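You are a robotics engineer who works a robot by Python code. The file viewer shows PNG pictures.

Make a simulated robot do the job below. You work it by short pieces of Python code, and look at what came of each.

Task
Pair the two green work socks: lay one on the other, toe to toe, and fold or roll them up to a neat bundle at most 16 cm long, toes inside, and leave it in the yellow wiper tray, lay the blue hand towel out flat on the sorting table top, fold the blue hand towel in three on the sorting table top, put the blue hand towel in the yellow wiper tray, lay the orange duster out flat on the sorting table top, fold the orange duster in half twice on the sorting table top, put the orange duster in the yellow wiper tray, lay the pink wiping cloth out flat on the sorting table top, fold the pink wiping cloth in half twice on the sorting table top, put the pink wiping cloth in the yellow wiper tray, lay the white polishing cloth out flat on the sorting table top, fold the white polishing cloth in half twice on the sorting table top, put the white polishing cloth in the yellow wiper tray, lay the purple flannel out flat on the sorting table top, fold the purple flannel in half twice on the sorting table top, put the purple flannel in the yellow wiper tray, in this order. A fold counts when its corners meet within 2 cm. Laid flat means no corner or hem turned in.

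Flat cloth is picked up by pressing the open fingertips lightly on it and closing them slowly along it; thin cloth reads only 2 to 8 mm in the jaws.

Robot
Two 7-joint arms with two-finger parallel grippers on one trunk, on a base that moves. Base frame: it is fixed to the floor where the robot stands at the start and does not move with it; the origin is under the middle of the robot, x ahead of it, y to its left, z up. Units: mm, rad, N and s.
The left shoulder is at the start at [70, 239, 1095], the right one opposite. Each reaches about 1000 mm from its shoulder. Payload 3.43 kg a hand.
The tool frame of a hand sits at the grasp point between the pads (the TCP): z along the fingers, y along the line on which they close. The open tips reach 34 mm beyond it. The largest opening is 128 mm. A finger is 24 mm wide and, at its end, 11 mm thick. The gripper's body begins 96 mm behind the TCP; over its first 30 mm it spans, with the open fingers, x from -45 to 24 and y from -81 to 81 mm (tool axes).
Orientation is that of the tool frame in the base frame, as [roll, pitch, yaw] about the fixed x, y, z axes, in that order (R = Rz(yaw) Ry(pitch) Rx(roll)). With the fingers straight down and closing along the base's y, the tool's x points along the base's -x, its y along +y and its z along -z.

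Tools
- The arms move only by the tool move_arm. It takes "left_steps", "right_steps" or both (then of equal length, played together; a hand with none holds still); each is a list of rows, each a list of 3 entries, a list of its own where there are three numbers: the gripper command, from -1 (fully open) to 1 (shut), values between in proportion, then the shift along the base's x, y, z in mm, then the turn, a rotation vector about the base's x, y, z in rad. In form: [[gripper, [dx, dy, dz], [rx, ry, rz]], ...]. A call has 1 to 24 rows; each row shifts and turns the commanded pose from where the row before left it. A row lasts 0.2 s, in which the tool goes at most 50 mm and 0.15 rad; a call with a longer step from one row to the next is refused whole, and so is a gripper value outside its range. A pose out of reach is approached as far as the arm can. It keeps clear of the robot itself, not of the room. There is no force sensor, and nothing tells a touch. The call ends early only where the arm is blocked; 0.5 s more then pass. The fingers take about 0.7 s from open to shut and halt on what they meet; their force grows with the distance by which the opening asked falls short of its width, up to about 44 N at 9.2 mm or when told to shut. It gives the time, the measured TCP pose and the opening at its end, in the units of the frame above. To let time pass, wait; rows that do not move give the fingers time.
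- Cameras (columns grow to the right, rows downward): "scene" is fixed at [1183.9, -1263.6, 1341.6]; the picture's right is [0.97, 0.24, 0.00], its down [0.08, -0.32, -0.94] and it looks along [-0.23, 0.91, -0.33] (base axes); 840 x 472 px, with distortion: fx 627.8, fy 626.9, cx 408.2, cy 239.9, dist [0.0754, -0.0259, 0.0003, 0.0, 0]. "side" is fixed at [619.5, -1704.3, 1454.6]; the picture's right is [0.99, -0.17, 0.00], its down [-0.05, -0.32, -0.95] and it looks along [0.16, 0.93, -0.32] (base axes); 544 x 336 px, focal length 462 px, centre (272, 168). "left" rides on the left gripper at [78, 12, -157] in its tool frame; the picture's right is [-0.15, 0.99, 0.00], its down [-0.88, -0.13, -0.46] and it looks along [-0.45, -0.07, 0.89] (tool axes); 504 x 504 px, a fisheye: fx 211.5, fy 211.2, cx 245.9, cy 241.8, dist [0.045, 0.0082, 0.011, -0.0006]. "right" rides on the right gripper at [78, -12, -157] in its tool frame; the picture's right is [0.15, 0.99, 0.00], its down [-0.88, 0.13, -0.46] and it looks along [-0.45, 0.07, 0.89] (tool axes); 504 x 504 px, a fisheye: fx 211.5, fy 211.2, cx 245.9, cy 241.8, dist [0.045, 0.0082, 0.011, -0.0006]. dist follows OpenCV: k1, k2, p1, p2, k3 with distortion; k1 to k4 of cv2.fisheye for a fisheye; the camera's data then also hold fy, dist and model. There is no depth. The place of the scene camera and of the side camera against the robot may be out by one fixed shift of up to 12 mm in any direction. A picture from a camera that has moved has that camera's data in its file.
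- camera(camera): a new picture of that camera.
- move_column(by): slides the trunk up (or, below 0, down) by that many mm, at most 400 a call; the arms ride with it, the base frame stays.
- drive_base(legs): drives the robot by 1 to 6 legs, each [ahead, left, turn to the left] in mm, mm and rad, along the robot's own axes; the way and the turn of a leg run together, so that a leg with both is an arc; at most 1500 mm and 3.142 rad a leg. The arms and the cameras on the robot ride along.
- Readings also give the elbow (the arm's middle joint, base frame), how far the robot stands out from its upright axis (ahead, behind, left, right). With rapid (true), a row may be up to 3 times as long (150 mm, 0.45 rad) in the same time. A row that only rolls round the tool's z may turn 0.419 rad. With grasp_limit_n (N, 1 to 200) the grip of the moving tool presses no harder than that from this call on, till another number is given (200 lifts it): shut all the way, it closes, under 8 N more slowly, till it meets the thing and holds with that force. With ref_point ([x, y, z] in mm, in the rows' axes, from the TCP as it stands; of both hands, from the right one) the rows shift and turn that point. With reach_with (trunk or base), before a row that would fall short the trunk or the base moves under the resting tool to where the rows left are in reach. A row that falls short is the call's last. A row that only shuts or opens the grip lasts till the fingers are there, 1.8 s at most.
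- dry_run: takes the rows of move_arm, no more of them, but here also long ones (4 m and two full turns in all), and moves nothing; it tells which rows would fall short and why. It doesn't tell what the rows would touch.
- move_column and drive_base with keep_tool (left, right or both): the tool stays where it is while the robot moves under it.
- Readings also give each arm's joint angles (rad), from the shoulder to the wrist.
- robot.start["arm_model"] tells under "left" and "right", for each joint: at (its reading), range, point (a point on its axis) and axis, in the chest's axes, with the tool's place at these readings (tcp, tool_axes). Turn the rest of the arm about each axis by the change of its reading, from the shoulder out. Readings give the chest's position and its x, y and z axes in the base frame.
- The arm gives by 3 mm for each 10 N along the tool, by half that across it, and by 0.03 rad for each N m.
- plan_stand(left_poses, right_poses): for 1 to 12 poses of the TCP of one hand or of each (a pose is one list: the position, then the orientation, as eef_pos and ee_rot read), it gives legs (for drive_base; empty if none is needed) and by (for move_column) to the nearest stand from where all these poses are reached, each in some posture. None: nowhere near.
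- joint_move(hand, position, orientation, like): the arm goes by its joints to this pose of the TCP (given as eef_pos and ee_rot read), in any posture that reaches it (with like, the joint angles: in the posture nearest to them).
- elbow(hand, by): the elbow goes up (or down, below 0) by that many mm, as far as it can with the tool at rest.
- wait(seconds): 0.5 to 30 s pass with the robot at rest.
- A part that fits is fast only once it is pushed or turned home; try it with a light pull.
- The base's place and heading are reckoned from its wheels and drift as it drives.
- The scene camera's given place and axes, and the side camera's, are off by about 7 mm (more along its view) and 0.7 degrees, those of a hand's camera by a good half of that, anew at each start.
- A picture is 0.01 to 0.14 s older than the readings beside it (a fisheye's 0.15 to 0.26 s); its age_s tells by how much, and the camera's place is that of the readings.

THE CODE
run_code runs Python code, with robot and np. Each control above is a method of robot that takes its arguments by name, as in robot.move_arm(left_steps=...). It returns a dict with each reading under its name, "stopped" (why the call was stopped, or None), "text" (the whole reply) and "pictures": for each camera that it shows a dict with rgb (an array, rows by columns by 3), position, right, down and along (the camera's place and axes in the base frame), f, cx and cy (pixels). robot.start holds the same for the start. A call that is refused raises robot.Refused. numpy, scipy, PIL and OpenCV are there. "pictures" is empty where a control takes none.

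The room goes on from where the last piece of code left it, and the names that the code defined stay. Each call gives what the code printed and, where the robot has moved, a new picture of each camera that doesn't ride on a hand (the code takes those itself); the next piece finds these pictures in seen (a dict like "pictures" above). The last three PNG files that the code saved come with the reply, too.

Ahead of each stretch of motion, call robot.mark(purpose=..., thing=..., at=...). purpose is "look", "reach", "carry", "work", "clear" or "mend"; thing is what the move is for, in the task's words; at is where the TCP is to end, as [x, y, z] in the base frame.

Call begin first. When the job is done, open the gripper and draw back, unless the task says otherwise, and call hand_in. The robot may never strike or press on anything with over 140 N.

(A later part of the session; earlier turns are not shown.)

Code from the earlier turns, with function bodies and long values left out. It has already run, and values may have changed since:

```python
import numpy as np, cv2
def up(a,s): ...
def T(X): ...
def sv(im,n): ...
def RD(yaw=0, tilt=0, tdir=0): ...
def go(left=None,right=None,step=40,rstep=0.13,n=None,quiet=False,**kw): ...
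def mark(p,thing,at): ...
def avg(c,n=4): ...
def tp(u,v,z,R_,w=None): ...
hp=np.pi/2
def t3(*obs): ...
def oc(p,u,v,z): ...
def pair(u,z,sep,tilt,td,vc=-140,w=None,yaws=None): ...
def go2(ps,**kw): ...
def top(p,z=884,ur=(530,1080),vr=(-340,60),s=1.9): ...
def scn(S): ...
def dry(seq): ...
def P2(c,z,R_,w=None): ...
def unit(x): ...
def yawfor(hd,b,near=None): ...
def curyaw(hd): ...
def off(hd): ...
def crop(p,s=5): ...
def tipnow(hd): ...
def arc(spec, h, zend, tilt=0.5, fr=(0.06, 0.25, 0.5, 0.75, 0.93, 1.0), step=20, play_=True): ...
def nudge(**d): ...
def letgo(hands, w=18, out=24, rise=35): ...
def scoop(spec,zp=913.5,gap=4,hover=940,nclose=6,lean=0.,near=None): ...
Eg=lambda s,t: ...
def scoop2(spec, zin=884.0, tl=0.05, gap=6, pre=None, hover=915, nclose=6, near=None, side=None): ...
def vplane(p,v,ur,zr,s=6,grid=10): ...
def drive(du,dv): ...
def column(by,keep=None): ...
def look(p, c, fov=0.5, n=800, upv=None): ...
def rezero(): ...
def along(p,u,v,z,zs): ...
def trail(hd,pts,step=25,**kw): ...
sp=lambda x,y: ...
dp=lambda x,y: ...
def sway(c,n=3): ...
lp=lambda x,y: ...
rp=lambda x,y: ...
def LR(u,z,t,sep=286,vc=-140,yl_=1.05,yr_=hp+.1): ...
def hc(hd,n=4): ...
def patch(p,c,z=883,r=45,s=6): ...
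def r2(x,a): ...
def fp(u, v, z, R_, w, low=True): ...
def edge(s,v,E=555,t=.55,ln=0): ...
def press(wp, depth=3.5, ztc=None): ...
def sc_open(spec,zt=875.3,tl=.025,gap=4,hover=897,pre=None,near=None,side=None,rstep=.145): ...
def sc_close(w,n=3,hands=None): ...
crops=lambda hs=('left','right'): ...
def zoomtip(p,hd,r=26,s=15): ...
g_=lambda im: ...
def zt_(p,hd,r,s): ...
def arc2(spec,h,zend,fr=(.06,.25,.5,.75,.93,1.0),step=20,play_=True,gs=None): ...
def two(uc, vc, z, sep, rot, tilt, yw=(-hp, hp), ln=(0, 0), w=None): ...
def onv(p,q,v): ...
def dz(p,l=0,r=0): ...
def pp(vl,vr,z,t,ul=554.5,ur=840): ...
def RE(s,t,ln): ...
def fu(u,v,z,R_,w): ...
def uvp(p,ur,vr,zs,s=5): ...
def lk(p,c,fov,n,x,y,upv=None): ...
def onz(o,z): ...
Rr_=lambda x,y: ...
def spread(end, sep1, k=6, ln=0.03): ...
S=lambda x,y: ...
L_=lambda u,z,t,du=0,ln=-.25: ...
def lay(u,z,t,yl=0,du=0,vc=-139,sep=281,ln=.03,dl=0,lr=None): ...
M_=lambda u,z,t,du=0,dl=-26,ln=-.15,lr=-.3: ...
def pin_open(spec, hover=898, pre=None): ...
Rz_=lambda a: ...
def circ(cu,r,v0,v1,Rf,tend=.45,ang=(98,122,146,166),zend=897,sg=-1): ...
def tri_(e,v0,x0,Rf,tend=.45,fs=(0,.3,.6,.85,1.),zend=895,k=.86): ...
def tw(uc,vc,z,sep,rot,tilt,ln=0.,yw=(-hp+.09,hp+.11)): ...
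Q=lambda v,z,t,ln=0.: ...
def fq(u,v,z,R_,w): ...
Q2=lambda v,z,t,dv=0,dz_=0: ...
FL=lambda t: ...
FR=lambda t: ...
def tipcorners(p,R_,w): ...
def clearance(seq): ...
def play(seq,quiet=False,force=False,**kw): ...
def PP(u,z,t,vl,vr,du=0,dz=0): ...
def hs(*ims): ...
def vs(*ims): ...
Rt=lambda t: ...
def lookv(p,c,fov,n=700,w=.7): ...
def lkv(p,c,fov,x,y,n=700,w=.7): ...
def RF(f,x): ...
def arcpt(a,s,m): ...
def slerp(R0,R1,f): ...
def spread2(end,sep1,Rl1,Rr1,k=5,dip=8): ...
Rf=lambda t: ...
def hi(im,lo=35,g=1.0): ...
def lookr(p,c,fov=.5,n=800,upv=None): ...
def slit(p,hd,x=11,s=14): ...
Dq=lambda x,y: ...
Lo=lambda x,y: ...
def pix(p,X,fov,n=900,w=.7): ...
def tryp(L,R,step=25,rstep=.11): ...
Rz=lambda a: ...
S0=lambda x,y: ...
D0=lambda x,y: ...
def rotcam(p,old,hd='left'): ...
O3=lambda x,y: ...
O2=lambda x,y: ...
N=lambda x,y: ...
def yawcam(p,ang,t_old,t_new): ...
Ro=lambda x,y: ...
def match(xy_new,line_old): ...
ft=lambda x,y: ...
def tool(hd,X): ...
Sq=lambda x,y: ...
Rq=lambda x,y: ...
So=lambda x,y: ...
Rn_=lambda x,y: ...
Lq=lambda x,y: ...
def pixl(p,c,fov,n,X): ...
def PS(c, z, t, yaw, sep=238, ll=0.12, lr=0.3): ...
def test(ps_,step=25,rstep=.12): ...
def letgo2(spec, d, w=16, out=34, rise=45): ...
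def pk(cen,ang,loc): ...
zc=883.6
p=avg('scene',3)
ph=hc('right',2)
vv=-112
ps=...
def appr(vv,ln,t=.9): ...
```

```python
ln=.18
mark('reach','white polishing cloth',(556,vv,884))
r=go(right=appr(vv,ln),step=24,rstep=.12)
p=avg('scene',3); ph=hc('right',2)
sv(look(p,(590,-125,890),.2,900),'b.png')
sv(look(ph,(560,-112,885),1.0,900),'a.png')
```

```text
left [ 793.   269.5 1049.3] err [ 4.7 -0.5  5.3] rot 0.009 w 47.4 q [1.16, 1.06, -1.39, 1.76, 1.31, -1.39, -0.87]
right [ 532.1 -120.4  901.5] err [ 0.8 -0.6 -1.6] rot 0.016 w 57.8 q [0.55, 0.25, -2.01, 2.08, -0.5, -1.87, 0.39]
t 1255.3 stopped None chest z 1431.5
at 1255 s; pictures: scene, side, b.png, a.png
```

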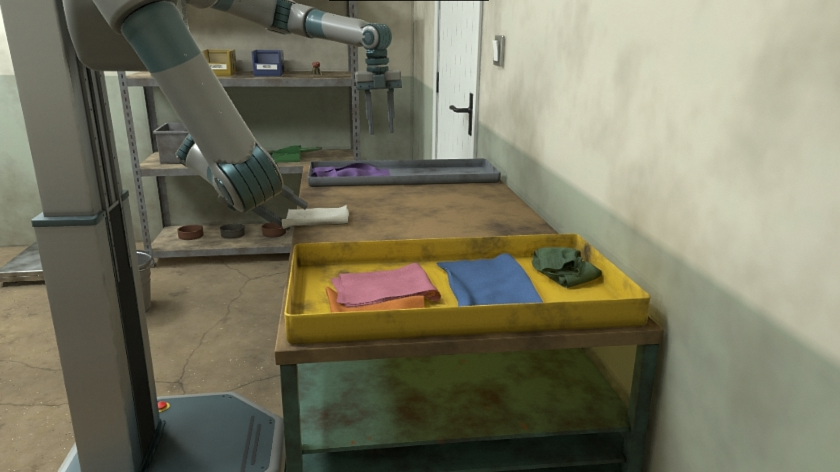

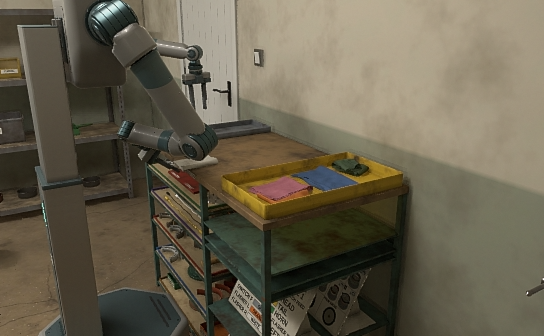

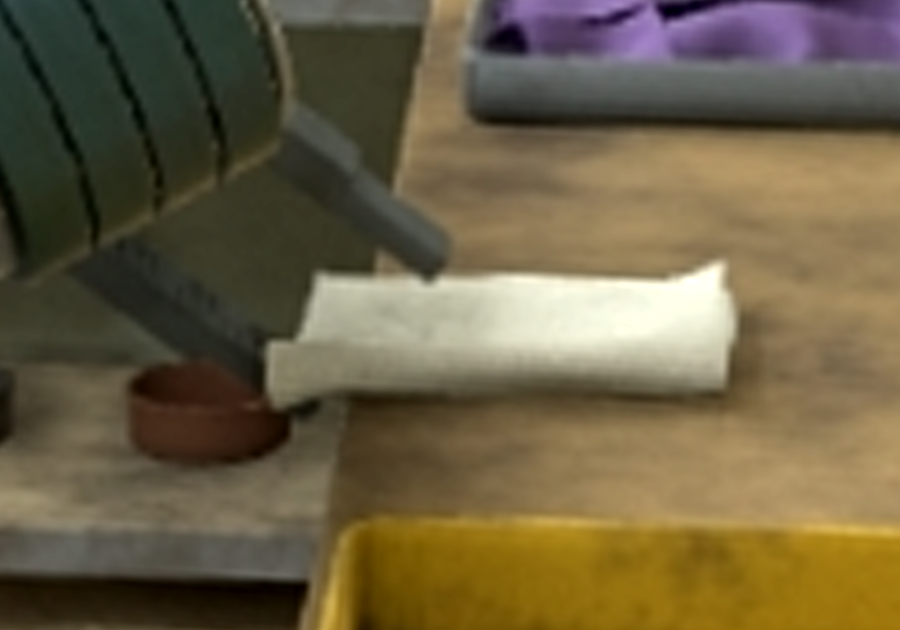

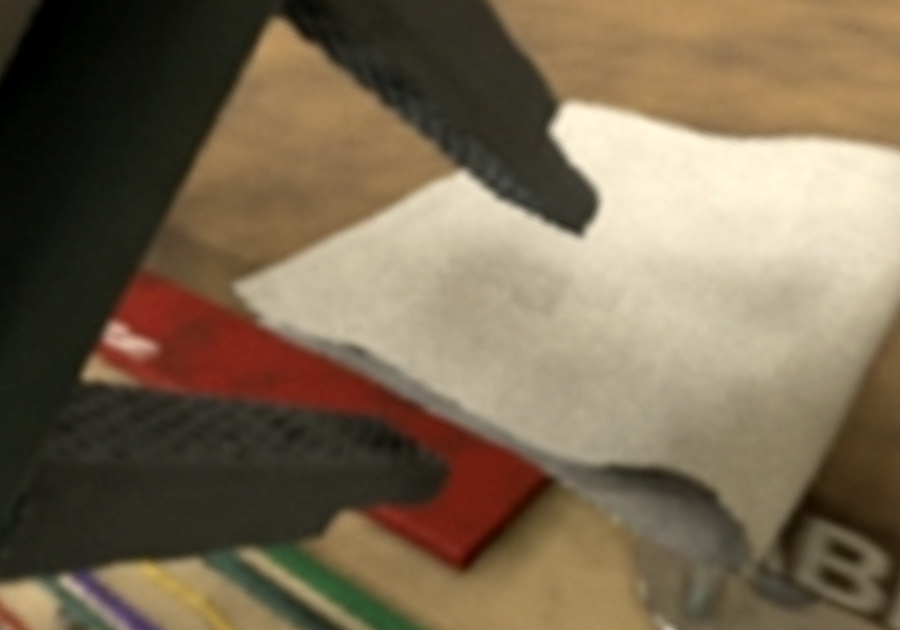

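```python
Rg=RE(-1,.9,ln)
r=go(right=[fp(542,vv,870,Rg,52),fp(543,vv,881,Rg,46),fp(546,vv,891,Rg,34)],step=8)
ph=hc('right',2); p=avg('scene',3)
sv(look(p,(590,-125,890),.2,900),'b.png')
sv(look(ph,(555,-112,895),.8,900),'a.png')
```

```text
left [ 792.4  269.8 1049.6] err [ 4.1 -0.2  5.6] rot 0.009 w 47.4 q [1.16, 1.06, -1.39, 1.76, 1.31, -1.39, -0.87]
right [ 531.5 -119.8  923.9] err [ 1.6 -1.6 -1. ] rot 0.011 w 34.0 q [0.47, 0.27, -1.9, 2.14, -0.57, -1.86, 0.25]
t 1256.5 stopped None chest z 1430.4
at 1256 s; pictures: scene, side, b.png, a.png
```

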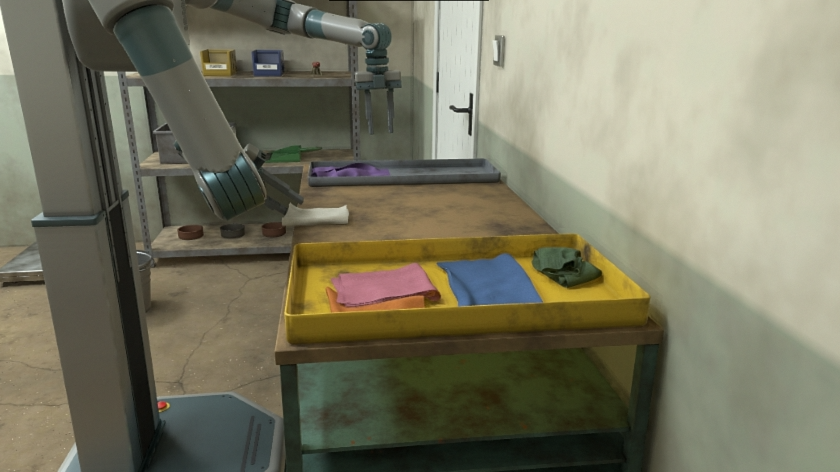

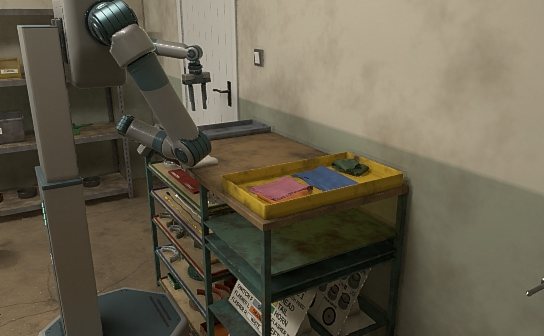

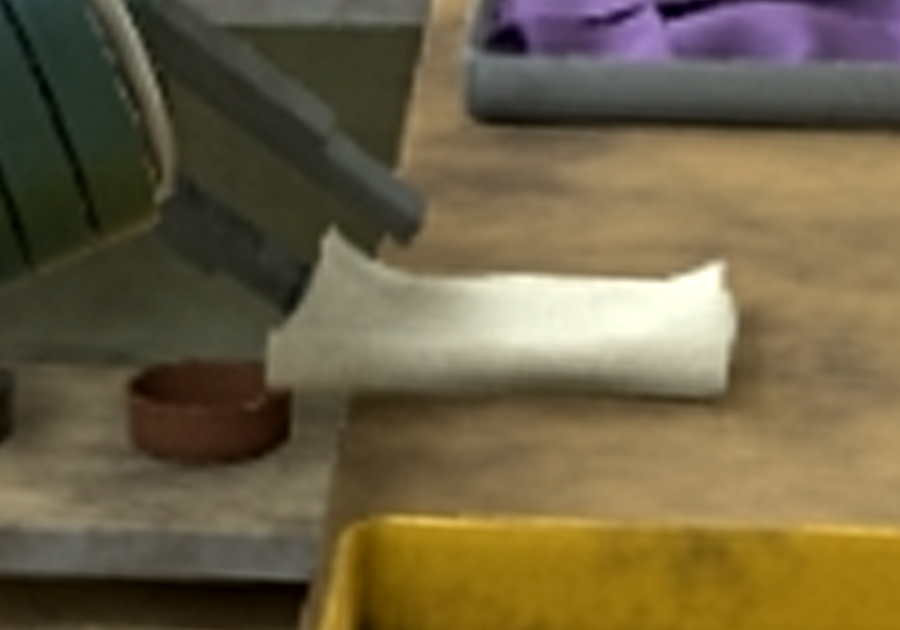

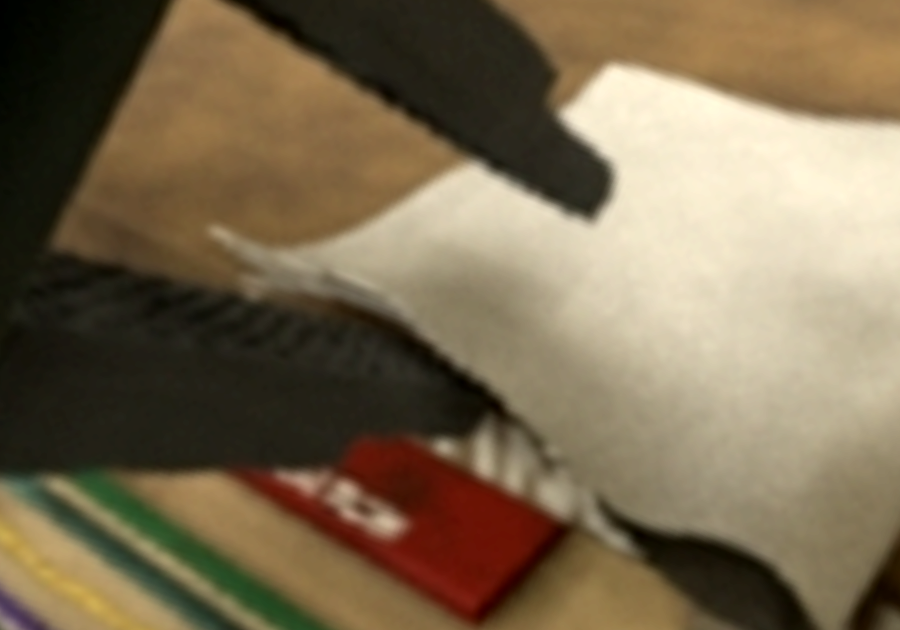

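```python
r=go(right=[tp(557,vv,897,Rg,22),tp(559,vv,894.5,Rg,11)],step=5)
ph=hc('right',2); p=avg('scene',3)
sv(look(p,(590,-125,890),.2,900),'b.png')
sv(look(ph,(555,-112,895),.6,900),'a.png')
```

```text
left [ 792.6  269.8 1049.4] err [ 4.3 -0.2  5.4] rot 0.009 w 47.4 q [1.16, 1.06, -1.39, 1.76, 1.31, -1.39, -0.87]
right [ 533.5 -117.1  914.5] err [ 1.2 -1.3 -0.8] rot 0.013 w 11.2 q [0.42, 0.28, -1.84, 2.11, -0.6, -1.8, 0.22]
t 1257.4 stopped None chest z 1430.9
at 1257 s; pictures: scene, side, b.png, a.png
```

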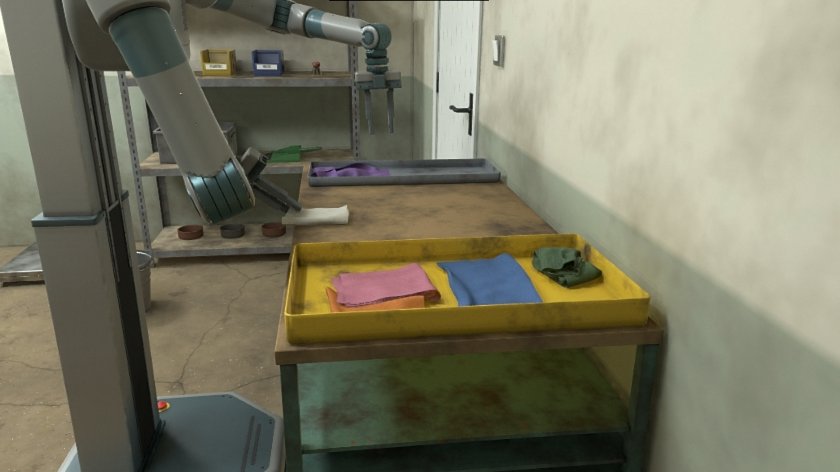

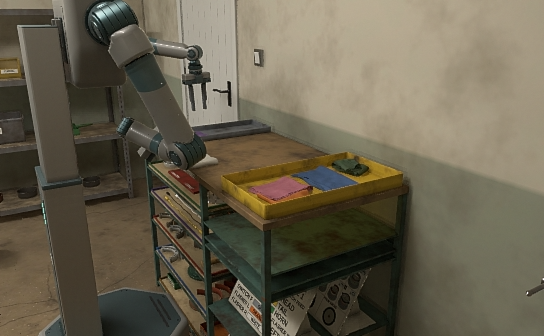

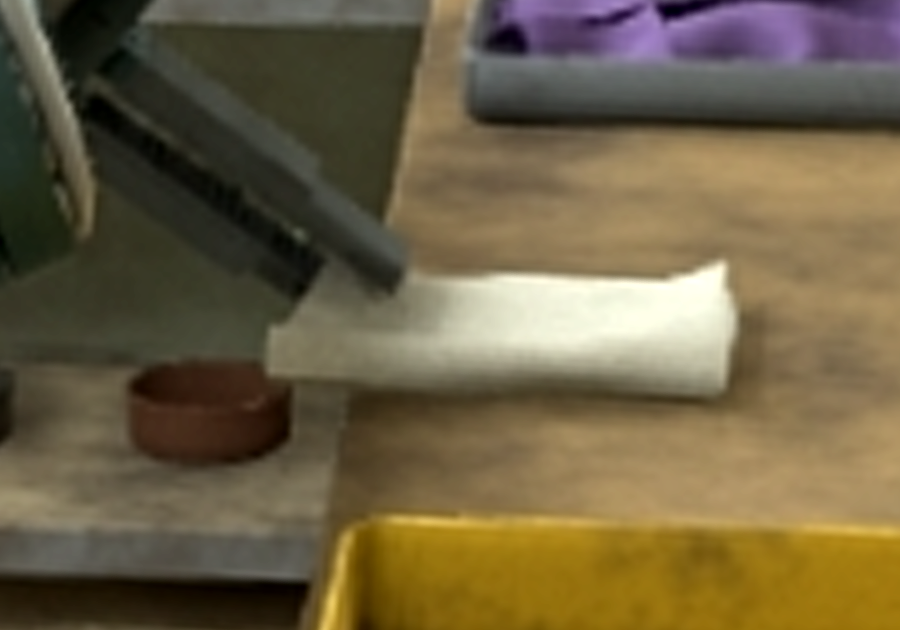

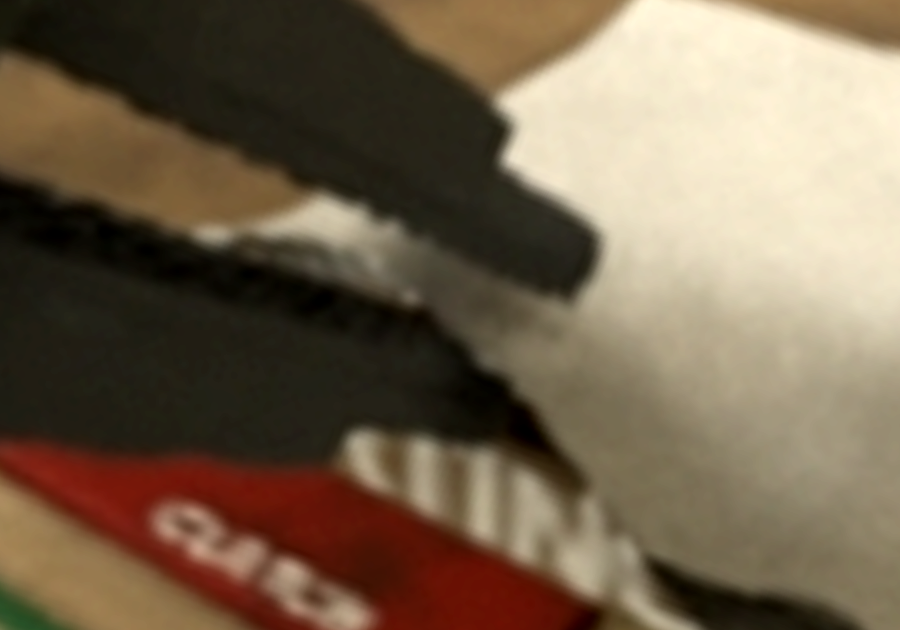

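```python
r=go(right=[tp(559,vv,894,Rg,0)],n=3)
mark('carry','white polishing cloth',(862,-523,905))
ps=[tp(585,vv-2,935,RE(-1,.85,.15),0),tp(640,vv-15,1010,RE(-1,.8,.1),0),tp(720,-220,1065,RE(-1,.75,0),0),tp(850,-420,1072,RE(-1,.75,0),0),tp(915,-520,1055,RE(-1,.75,0),0)]
print(tryp(None,ps+[tp(900,-523,980,RE(-1,.75,0),0),tp(862,-523,906,RE(-1,.75,0),0)]))
r=go(right=ps,step=26,rstep=.1)
ph=hc('right',2); p=avg('scene',3); p2=avg('side',3)
sv(look(p,(920,-540,960),.42,1000),'b.png')
sv(up(ph['rgb'],2),'a.png')
```

```text
Traceback (most recent call last):
  File "code405", line 1, in <module>
    r=go(right=[tp(559,vv,894,Rg,0)],n=3)
  File "code6", line 71, in go
    def go(left=None,right=None,step=40,rstep=0.13,n=None,quiet=False,**kw): return play(build(left,right,step,rstep,n),quiet,**kw)
                                                                                         ~~~~~^^^^^^^^^^^^^^^^^^^^^^^^^
  File "code6", line 42, in build
    if n is not None and n[i]: m=max(m,n[i])
                         ~^^^
TypeError: 'int' object is not subscriptable
at 1257 s; pictures: none, as the robot has not moved
```

```python
r=go(right=[tp(559,vv,894,Rg,0)],n=[3])
mark('carry','white polishing cloth',(862,-523,905))
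ps=[tp(585,vv-2,935,RE(-1,.85,.15),0),tp(640,vv-15,1010,RE(-1,.8,.1),0),tp(720,-220,1065,RE(-1,.75,0),0),tp(850,-420,1072,RE(-1,.75,0),0),tp(915,-520,1055,RE(-1,.75,0),0)]
ok=tryp(None,ps+[tp(900,-523,980,RE(-1,.75,0),0),tp(862,-523,906,RE(-1,.75,0),0)])
if ok:
    r=go(right=ps,step=26,rstep=.1)
ph=hc('right',2); p=avg('scene',3); p2=avg('side',3)
sv(look(p,(920,-540,960),.42,1000),'b.png')
sv(up(ph['rgb'],2),'a.png')
```

```text
left [ 792.5  269.7 1049.6] err [ 4.2 -0.3  5.6] rot 0.006 w 47.4 q [1.16, 1.06, -1.39, 1.76, 1.31, -1.39, -0.87]
right [ 534.2 -116.7  915.4] err [ 1.9 -0.9  0.6] rot 0.010 w 2.8 q [0.42, 0.29, -1.84, 2.11, -0.6, -1.8, 0.22]
t 1258.7 stopped None chest z 1430.9
None every row is in reach
left [ 793.6  270.8 1048. ] err [5.3 0.8 4. ] rot 0.007 w 47.4 q [1.16, 1.06, -1.39, 1.76, 1.31, -1.39, -0.87]
right [ 893.8 -520.5 1080.1] err [ 2.  -0.5  0.2] rot 0.012 w 2.8 q [0.74, 1.02, -0.94, 1.91, 0.6, -1.07, -0.69]
t 1265.9 stopped None chest z 1430.1
at 1266 s; pictures: scene, side, b.png, a.png
```

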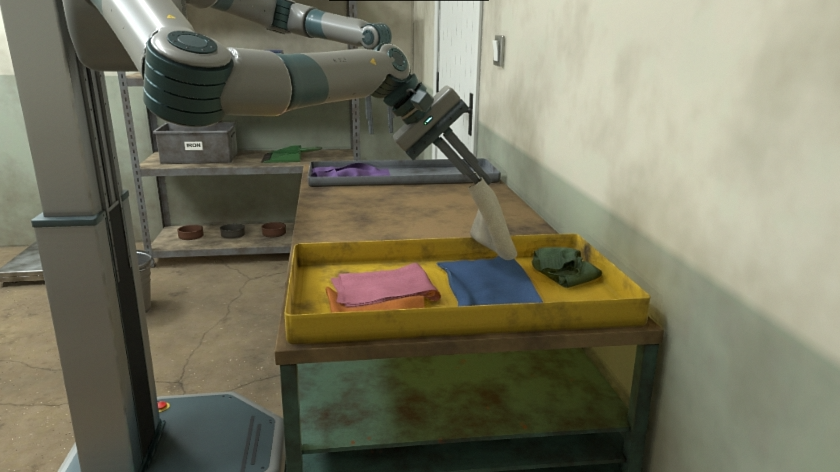

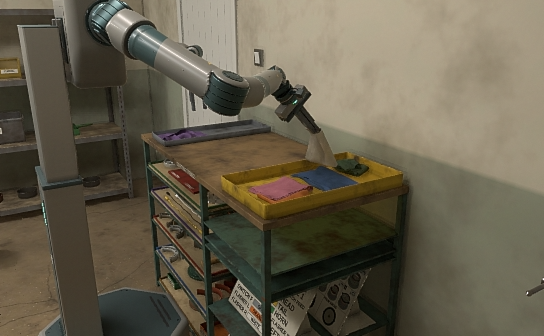

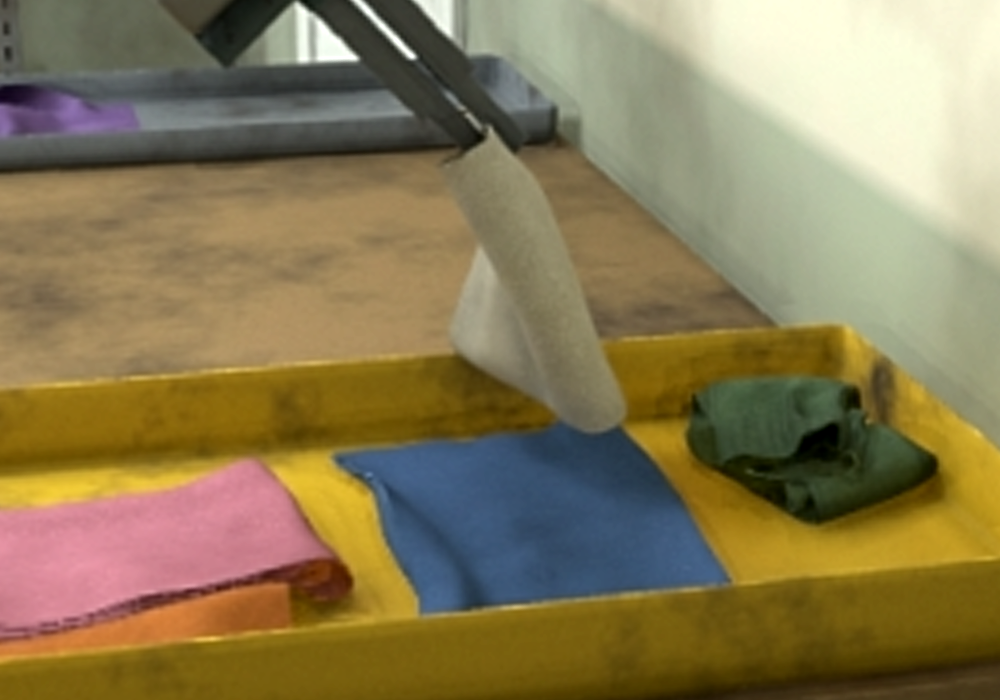

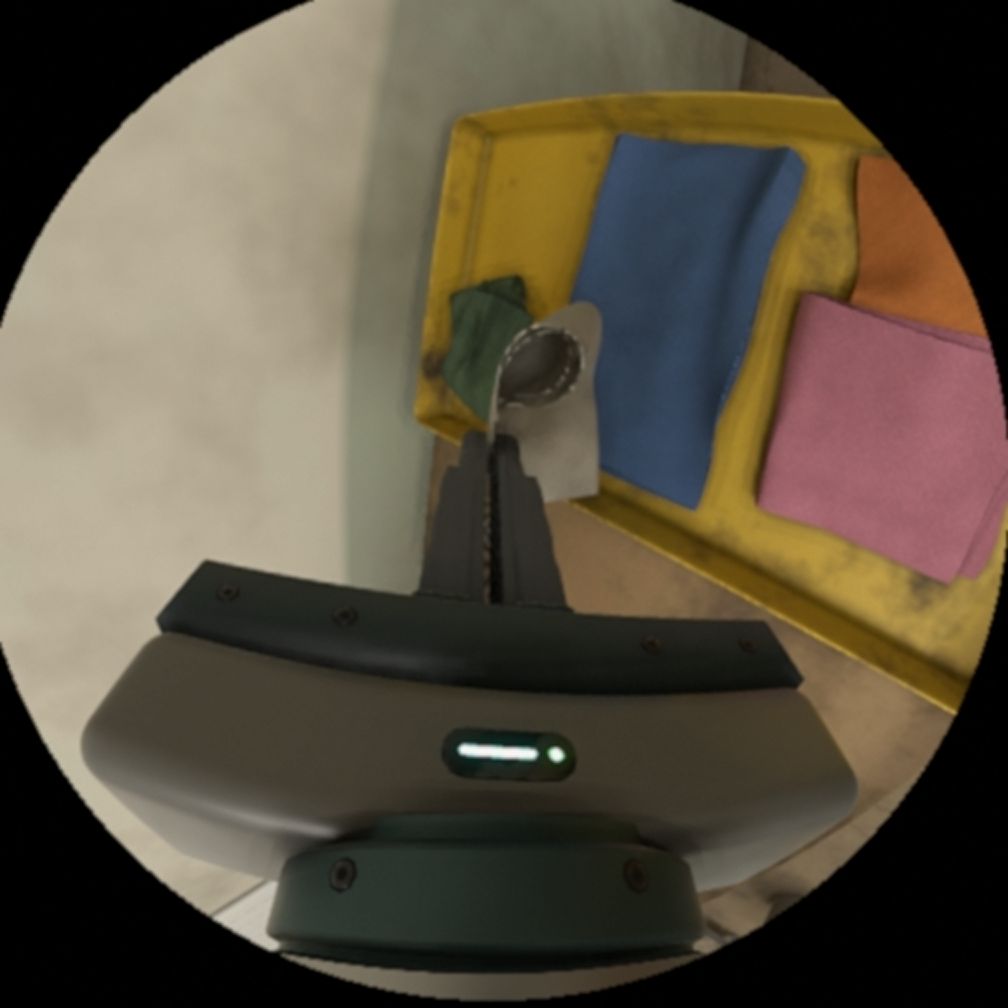

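```python
c0=(920,-540,960)
a=lk(p,c0,.42,1000,455,342); b=lk(p,c0,.42,1000,605,428)
print(a,b)
print(t3((p,*a),(ph,598/2,494/2)) if not isinstance(a[0],dict) else t3(a,(ph,598/2,494/2)))
```

```text
({'position': array([ 1184. , -1263.7,  1341.6]), 'right': array([0.9707, 0.2403, 0.    ]), 'down': array([ 0.0804, -0.3248, -0.9424]), 'along': array([-0.2264,  0.9148, -0.3346]), 'f': 627.8, 'cx': 408.2, 'cy': 239.9, 'fy': 626.9, 'dist': array([ 0.0754, -0.0259,  0.0003,  0.    ,  0.    ]), 'model': 'radial', 'age_s': 0.083, 'rgb': array([[[128, 130, 117],
        [124, 125, 113],
        [123, 124, 111],
        ...,
        [192, 190, 165],
        [193, 190, 167],
        [191, 189, 166]],

       [[128, 129, 117],
        [124, 125, 112],
        [123, 123, 111],
        ...,
        [194, 191, 167],
        [192, 190, 166],
        [191, 189, 165]],

       [[128, 129, 116],
        [123, 125, 112],
        [124, 125, 112],
        ...,
        [193, 191, 167],
        [192, 190, 166],
        [192, 190, 166]],

       ...,

       [[149, 136, 107],
        [149, 135, 107],
        [148, 135, 107],
        ...,
        [133, 142, 120],
        [133, 142, 120],
        [133, 142, 119]],

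       [[148, 134, 107],
        [147, 134, 107],
        [146, 134, 106],
        ...,
        [133, 142, 120],
        [133, 142, 120],
        [133, 142, 120]],

       [[148, 135, 107],
        [149, 136, 109],
        [148, 136, 109],
        ...,
        [133, 142, 120],
        [134, 142, 121],
        [133, 142, 119]]], shape=(472, 840, 3), dtype=uint8)}, array([470.12956434, 234.06541618])) ({'position': array([ 1184. , -1263.7,  1341.6]), 'right': array([0.9707, 0.2403, 0.    ]), 'down': array([ 0.0804, -0.3248, -0.9424]), 'along': array([-0.2264,  0.9148, -0.3346]), 'f': 627.8, 'cx': 408.2, 'cy': 239.9, 'fy': 626.9, 'dist': array([ 0.0754, -0.0259,  0.0003,  0.    ,  0.    ]), 'model': 'radial', 'age_s': 0.083, 'rgb': array([[[128, 130, 117],
        [124, 125, 113],
        [123, 124, 111],
        ...,
        [192, 190, 165],
        [193, 190, 167],
        [191, 189, 166]],

       [[128, 129, 117],
        [124, 125, 112],
        [123, 123, 111],
        ...,
        [194, 191, 167],
        [192, 190, 166],
        [191, 189, 165]],

       [[128, 129, 116],
        [123, 125, 112],
        [124, 125, 112],
        ...,
        [193, 191, 167],
        [192, 190, 166],
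        [192, 190, 166]],

       ...,

       [[149, 136, 107],
        [149, 135, 107],
        [148, 135, 107],
        ...,
        [133, 142, 120],
        [133, 142, 120],
        [133, 142, 119]],

       [[148, 134, 107],
        [147, 134, 107],
        [146, 134, 106],
        ...,
        [133, 142, 120],
        [133, 142, 120],
        [133, 142, 120]],

       [[148, 135, 107],
        [149, 136, 109],
        [148, 136, 109],
        ...,
        [133, 142, 120],
        [134, 142, 121],
        [133, 142, 119]]], shape=(472, 840, 3), dtype=uint8)}, array([509.54782623, 258.63372417]))
Traceback (most recent call last):
  File "code407", line 4, in <module>
    print(t3((p,*a),(ph,598/2,494/2)) if not isinstance(a[0],dict) else t3(a,(ph,598/2,494/2)))
                                                                        ~~^^^^^^^^^^^^^^^^^^^^
  File "code40", line 3, in t3
    X,e=tri(*obs); return T(X).round(1),e
        ~~~^^^^^^
  File "code2", line 36, in tri
    for p,uv in obs:
        ^^^^
ValueError: too many values to unpack (expected 2)
at 1266 s; pictures: none, as the robot has not moved
```

```python
print(t3(a,(ph,(598/2,494/2))))
print(t3(b,(ph,(592/2,310/2))))
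sv(top(ph,897,(600,1150),(-780,-430),2.0),'a.png')
```

```text
(array([ 909.4, -470.6,  939.9]), [4.8, 4.8])
(array([ 952.8, -596.6,  934. ]), [5.0, 5.0])
at 1266 s; pictures: a.png
```

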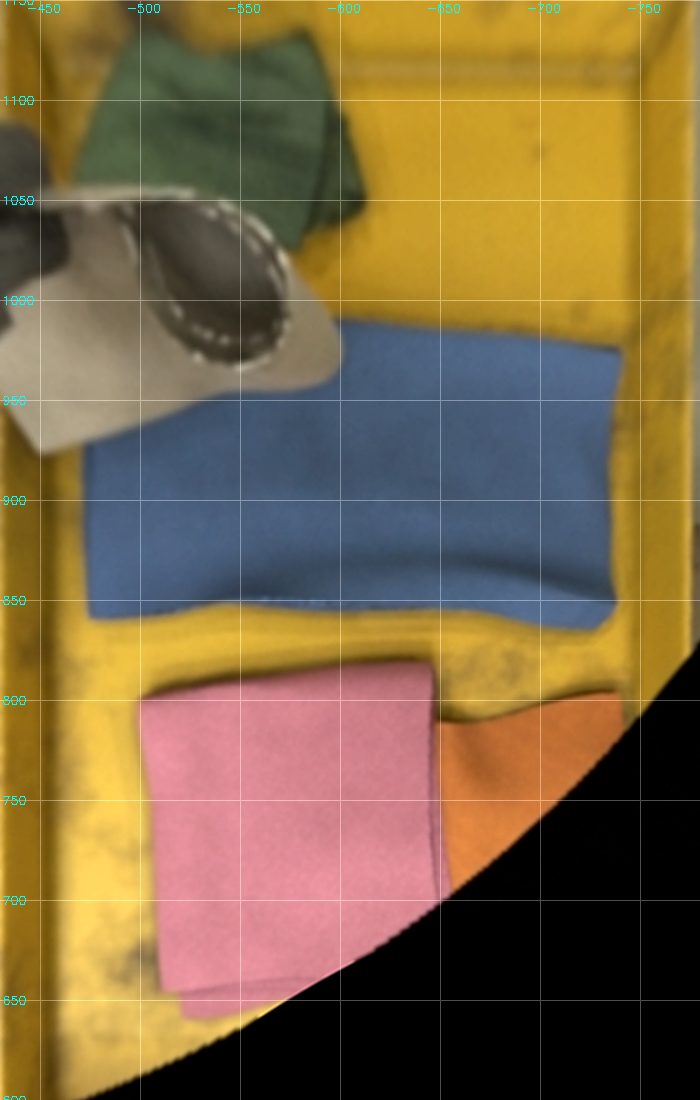

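```python
v_=-525
ps=[tp(948,v_,1035,RE(-1,.88,0),0),tp(957,v_,1014,RE(-1,.92,0),0),tp(932,v_,998,RE(-1,.92,0),0),tp(900,v_,968,RE(-1,.88,0),0),tp(876,v_,936,RE(-1,.8,0),0)]
r=go(right=ps,step=14,rstep=.08)
ph=hc('right',2); p=avg('scene',3)
sv(look(p,(920,-540,930),.36,1000),'b.png')
sv(top(ph,897,(700,1100),(-700,-430),2.5),'a.png')
```

```text
left [ 793.6  270.8 1048. ] err [5.3 0.8 4. ] rot 0.007 w 47.4 q [1.16, 1.06, -1.39, 1.76, 1.31, -1.39, -0.87]
right [ 850.7 -525.7  959.1] err [-0.9 -0.7 -0.6] rot 0.009 w 2.8 q [0.47, 0.98, -0.93, 1.83, 0.28, -0.85, -0.55]
t 1273.9 stopped None chest z 1430.2
at 1274 s; pictures: scene, side, b.png, a.png
```

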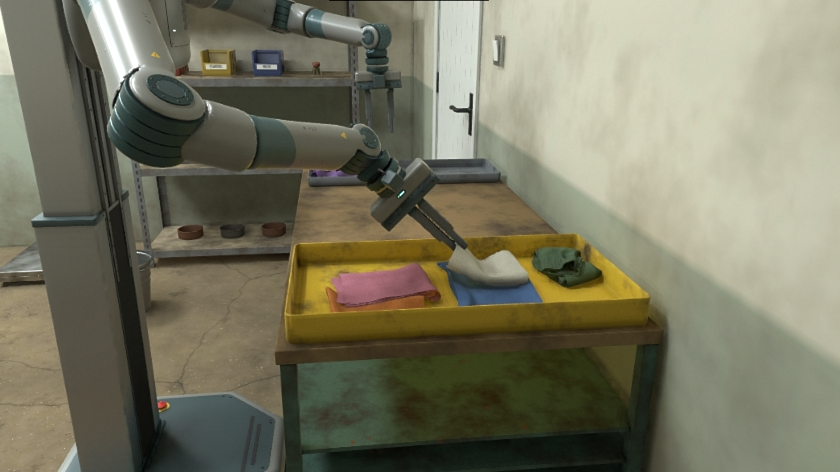

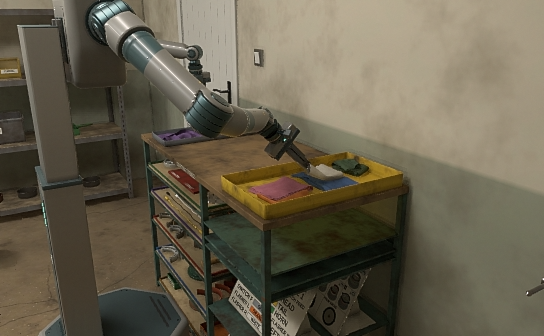

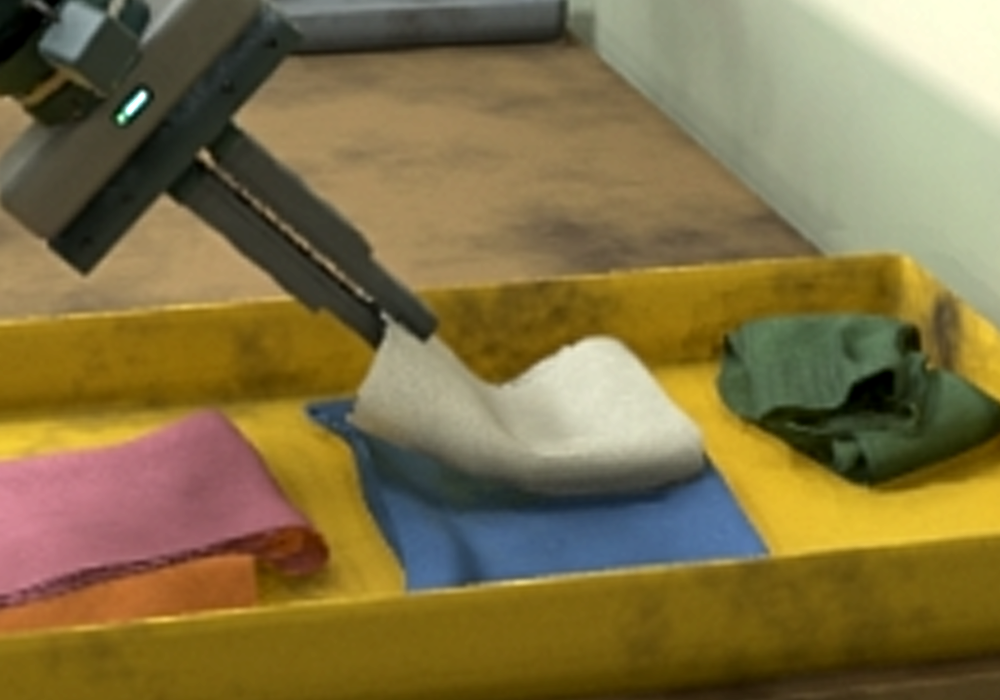

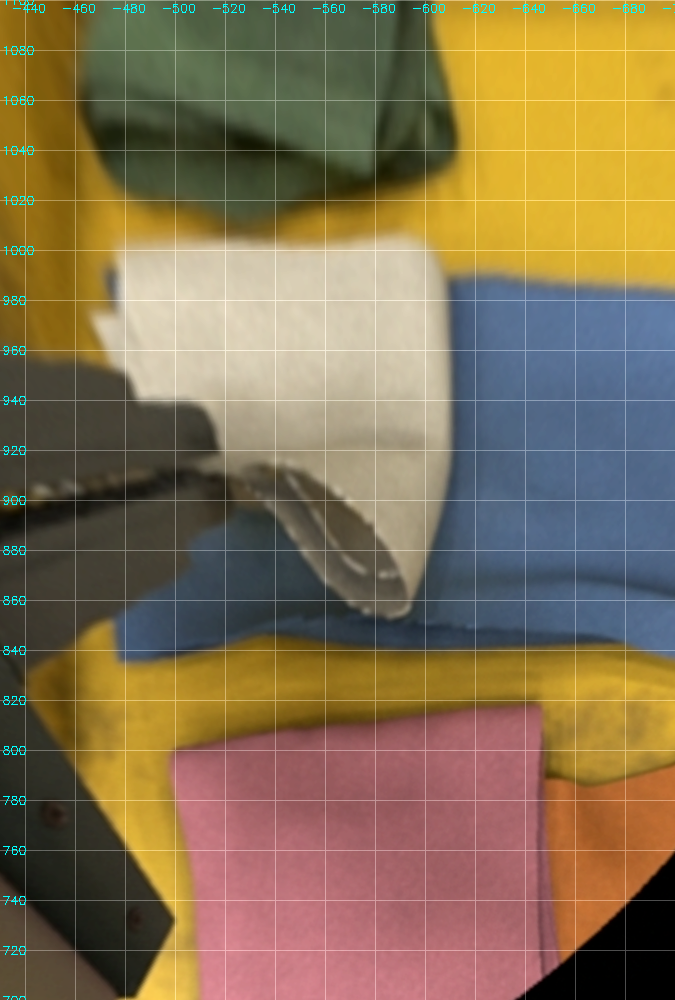

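```python
ps=[tp(864,v_,918,RE(-1,.76,0),0),tp(858,v_,907,RE(-1,.72,0),0)]
r=go(right=ps,step=10,rstep=.08)
ph=hc('right',3); p=avg('scene',3)
sv(look(p,(920,-540,910),.26,1000),'b.png')
sv(look(ph,(930,-510,900),.9,1000),'a.png')
```

```text
left [ 793.6  270.9 1048. ] err [5.3 0.9 4. ] rot 0.007 w 47.4 q [1.16, 1.06, -1.39, 1.76, 1.31, -1.39, -0.87]
right [ 836.7 -525.5  931.3] err [ 1.1 -0.5 -1.3] rot 0.009 w 2.8 q [0.47, 0.97, -0.96, 1.81, 0.34, -0.86, -0.58]
t 1275.5 stopped None chest z 1430.2
at 1276 s; pictures: scene, side, b.png, a.png
```

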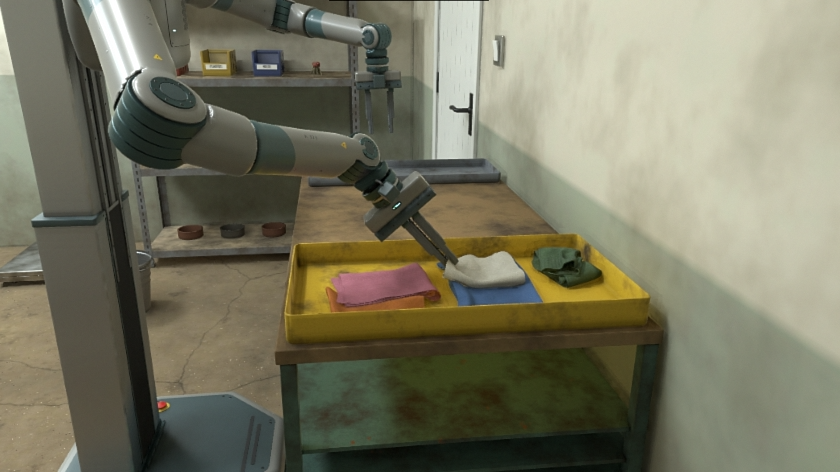

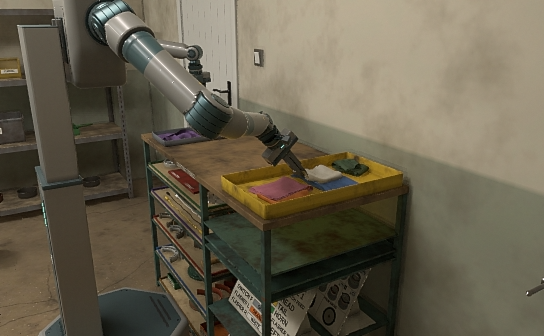

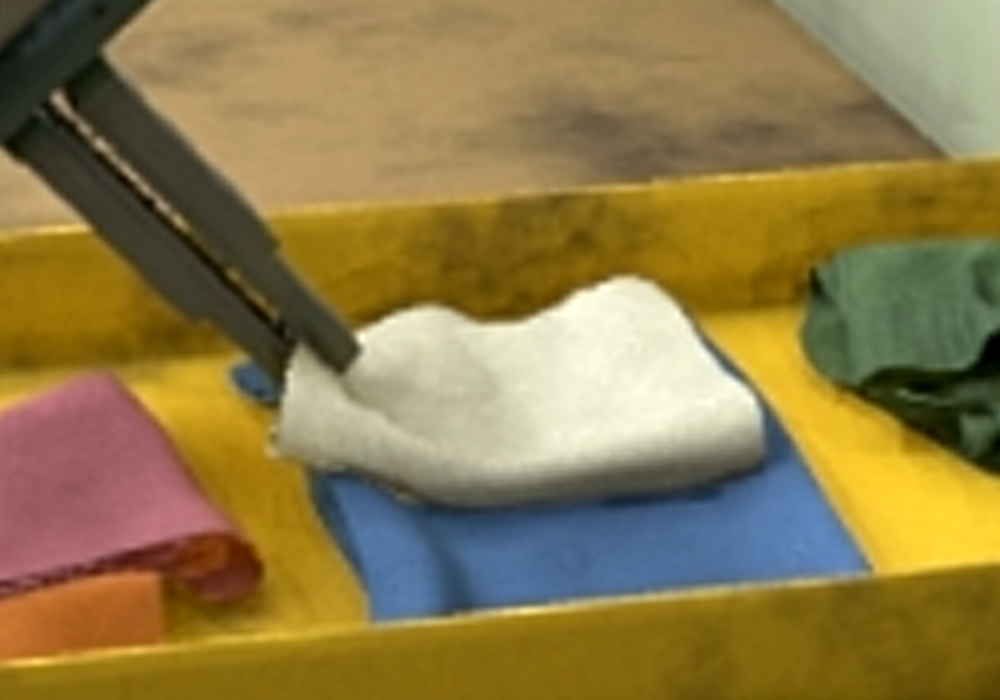

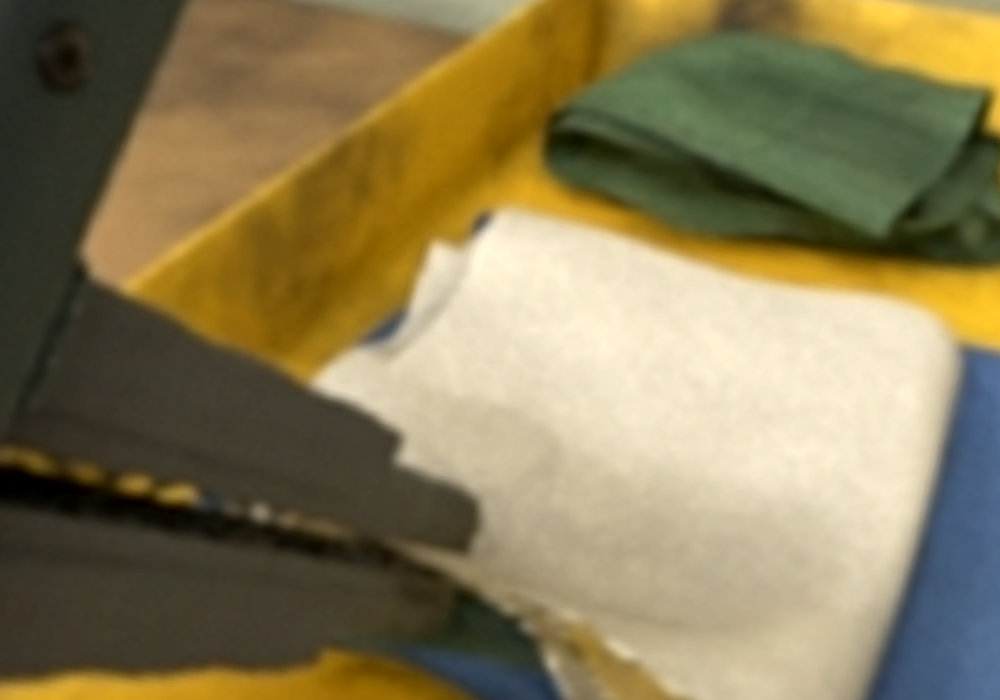

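```python
r=go(right=[tp(846,v_+1,908,RE(-1,.72,0),0)],step=6,quiet=True)
mark('clear','white polishing cloth',(812,v_,960))
r=letgo2({'right':(lambda t:RE(-1,t,0),.72)},(-1,0),w=18,out=30,rise=60)
ph=hc('right',3); p=avg('scene',3)
sv(look(p,(900,-540,910),.26,1000),'b.png')
sv(top(ph,902,(740,1060),(-680,-430),3.2),'a.png')
print(tipnow('right'))
```

```text
[ 824.90684913 -524.          969.29152567]
at 1280 s; pictures: scene, side, b.png, a.png
```

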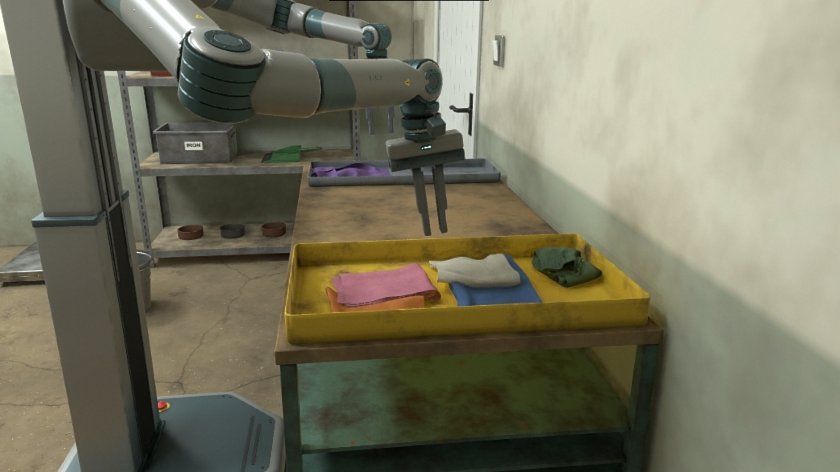

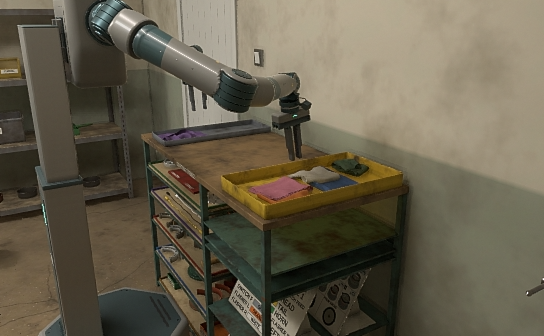

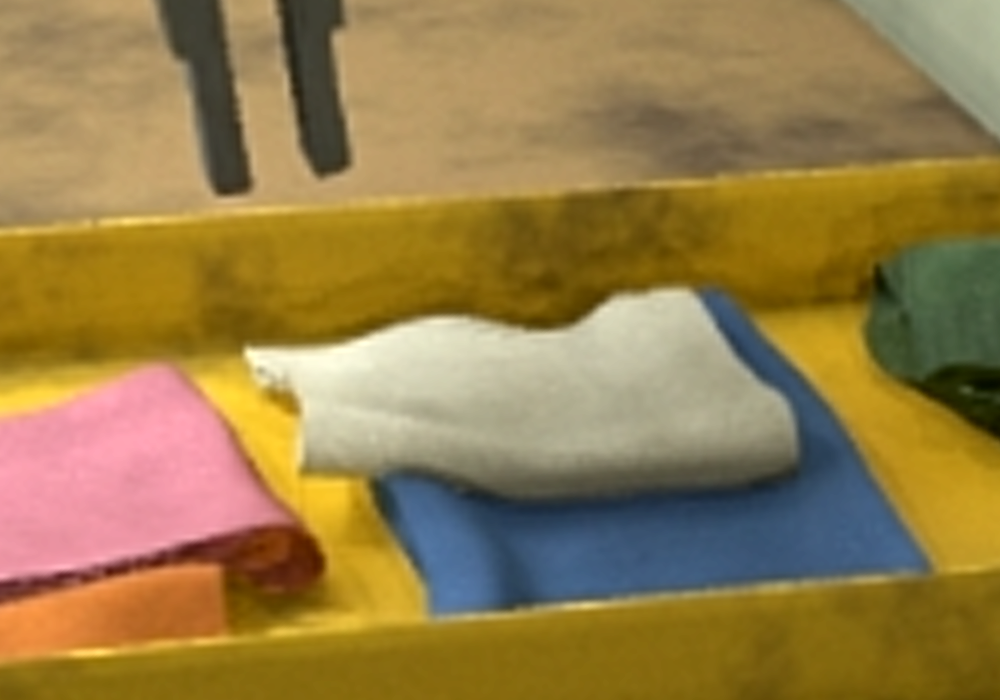

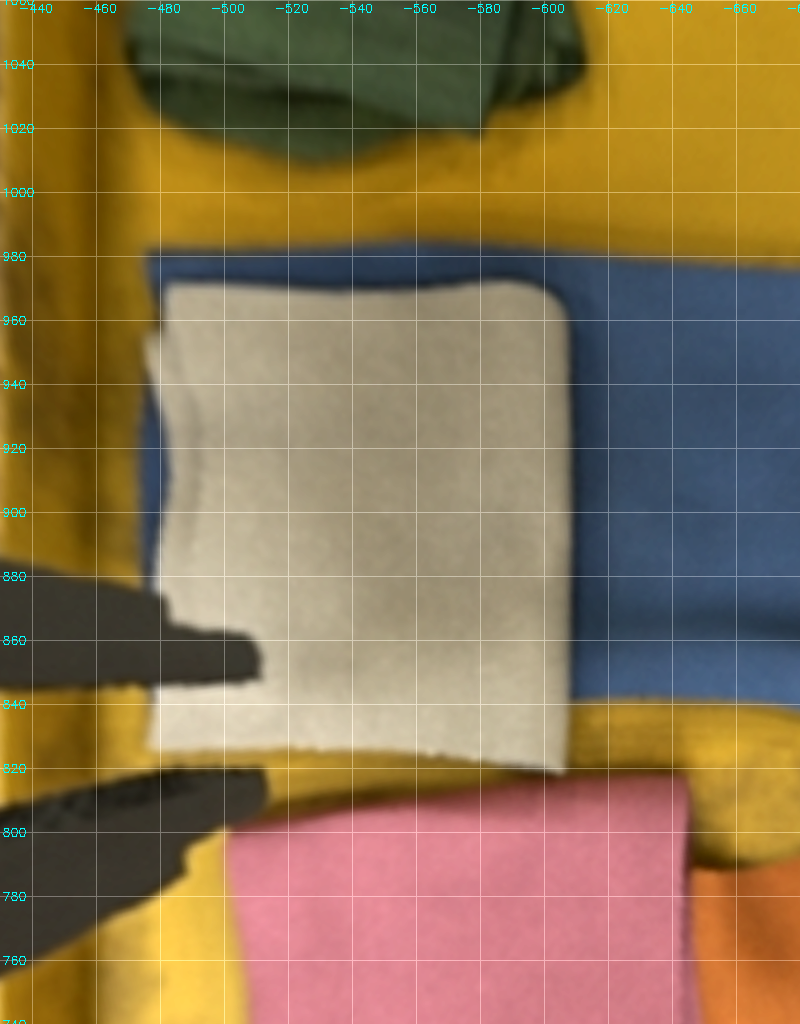

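```python
pl=hc('left',4)
sv(top(pl,888,(540,900),(130,430),3.2),'a.png')
sv(up(pl['rgb'],2),'c.png')
sv(look(p,(700,260,895),.18,1100),'b.png')
print(T(pl['position']))
```

```text
[ 797.77671566  349.36909224 1204.99400004]
at 1280 s; pictures: a.png, c.png, b.png
```

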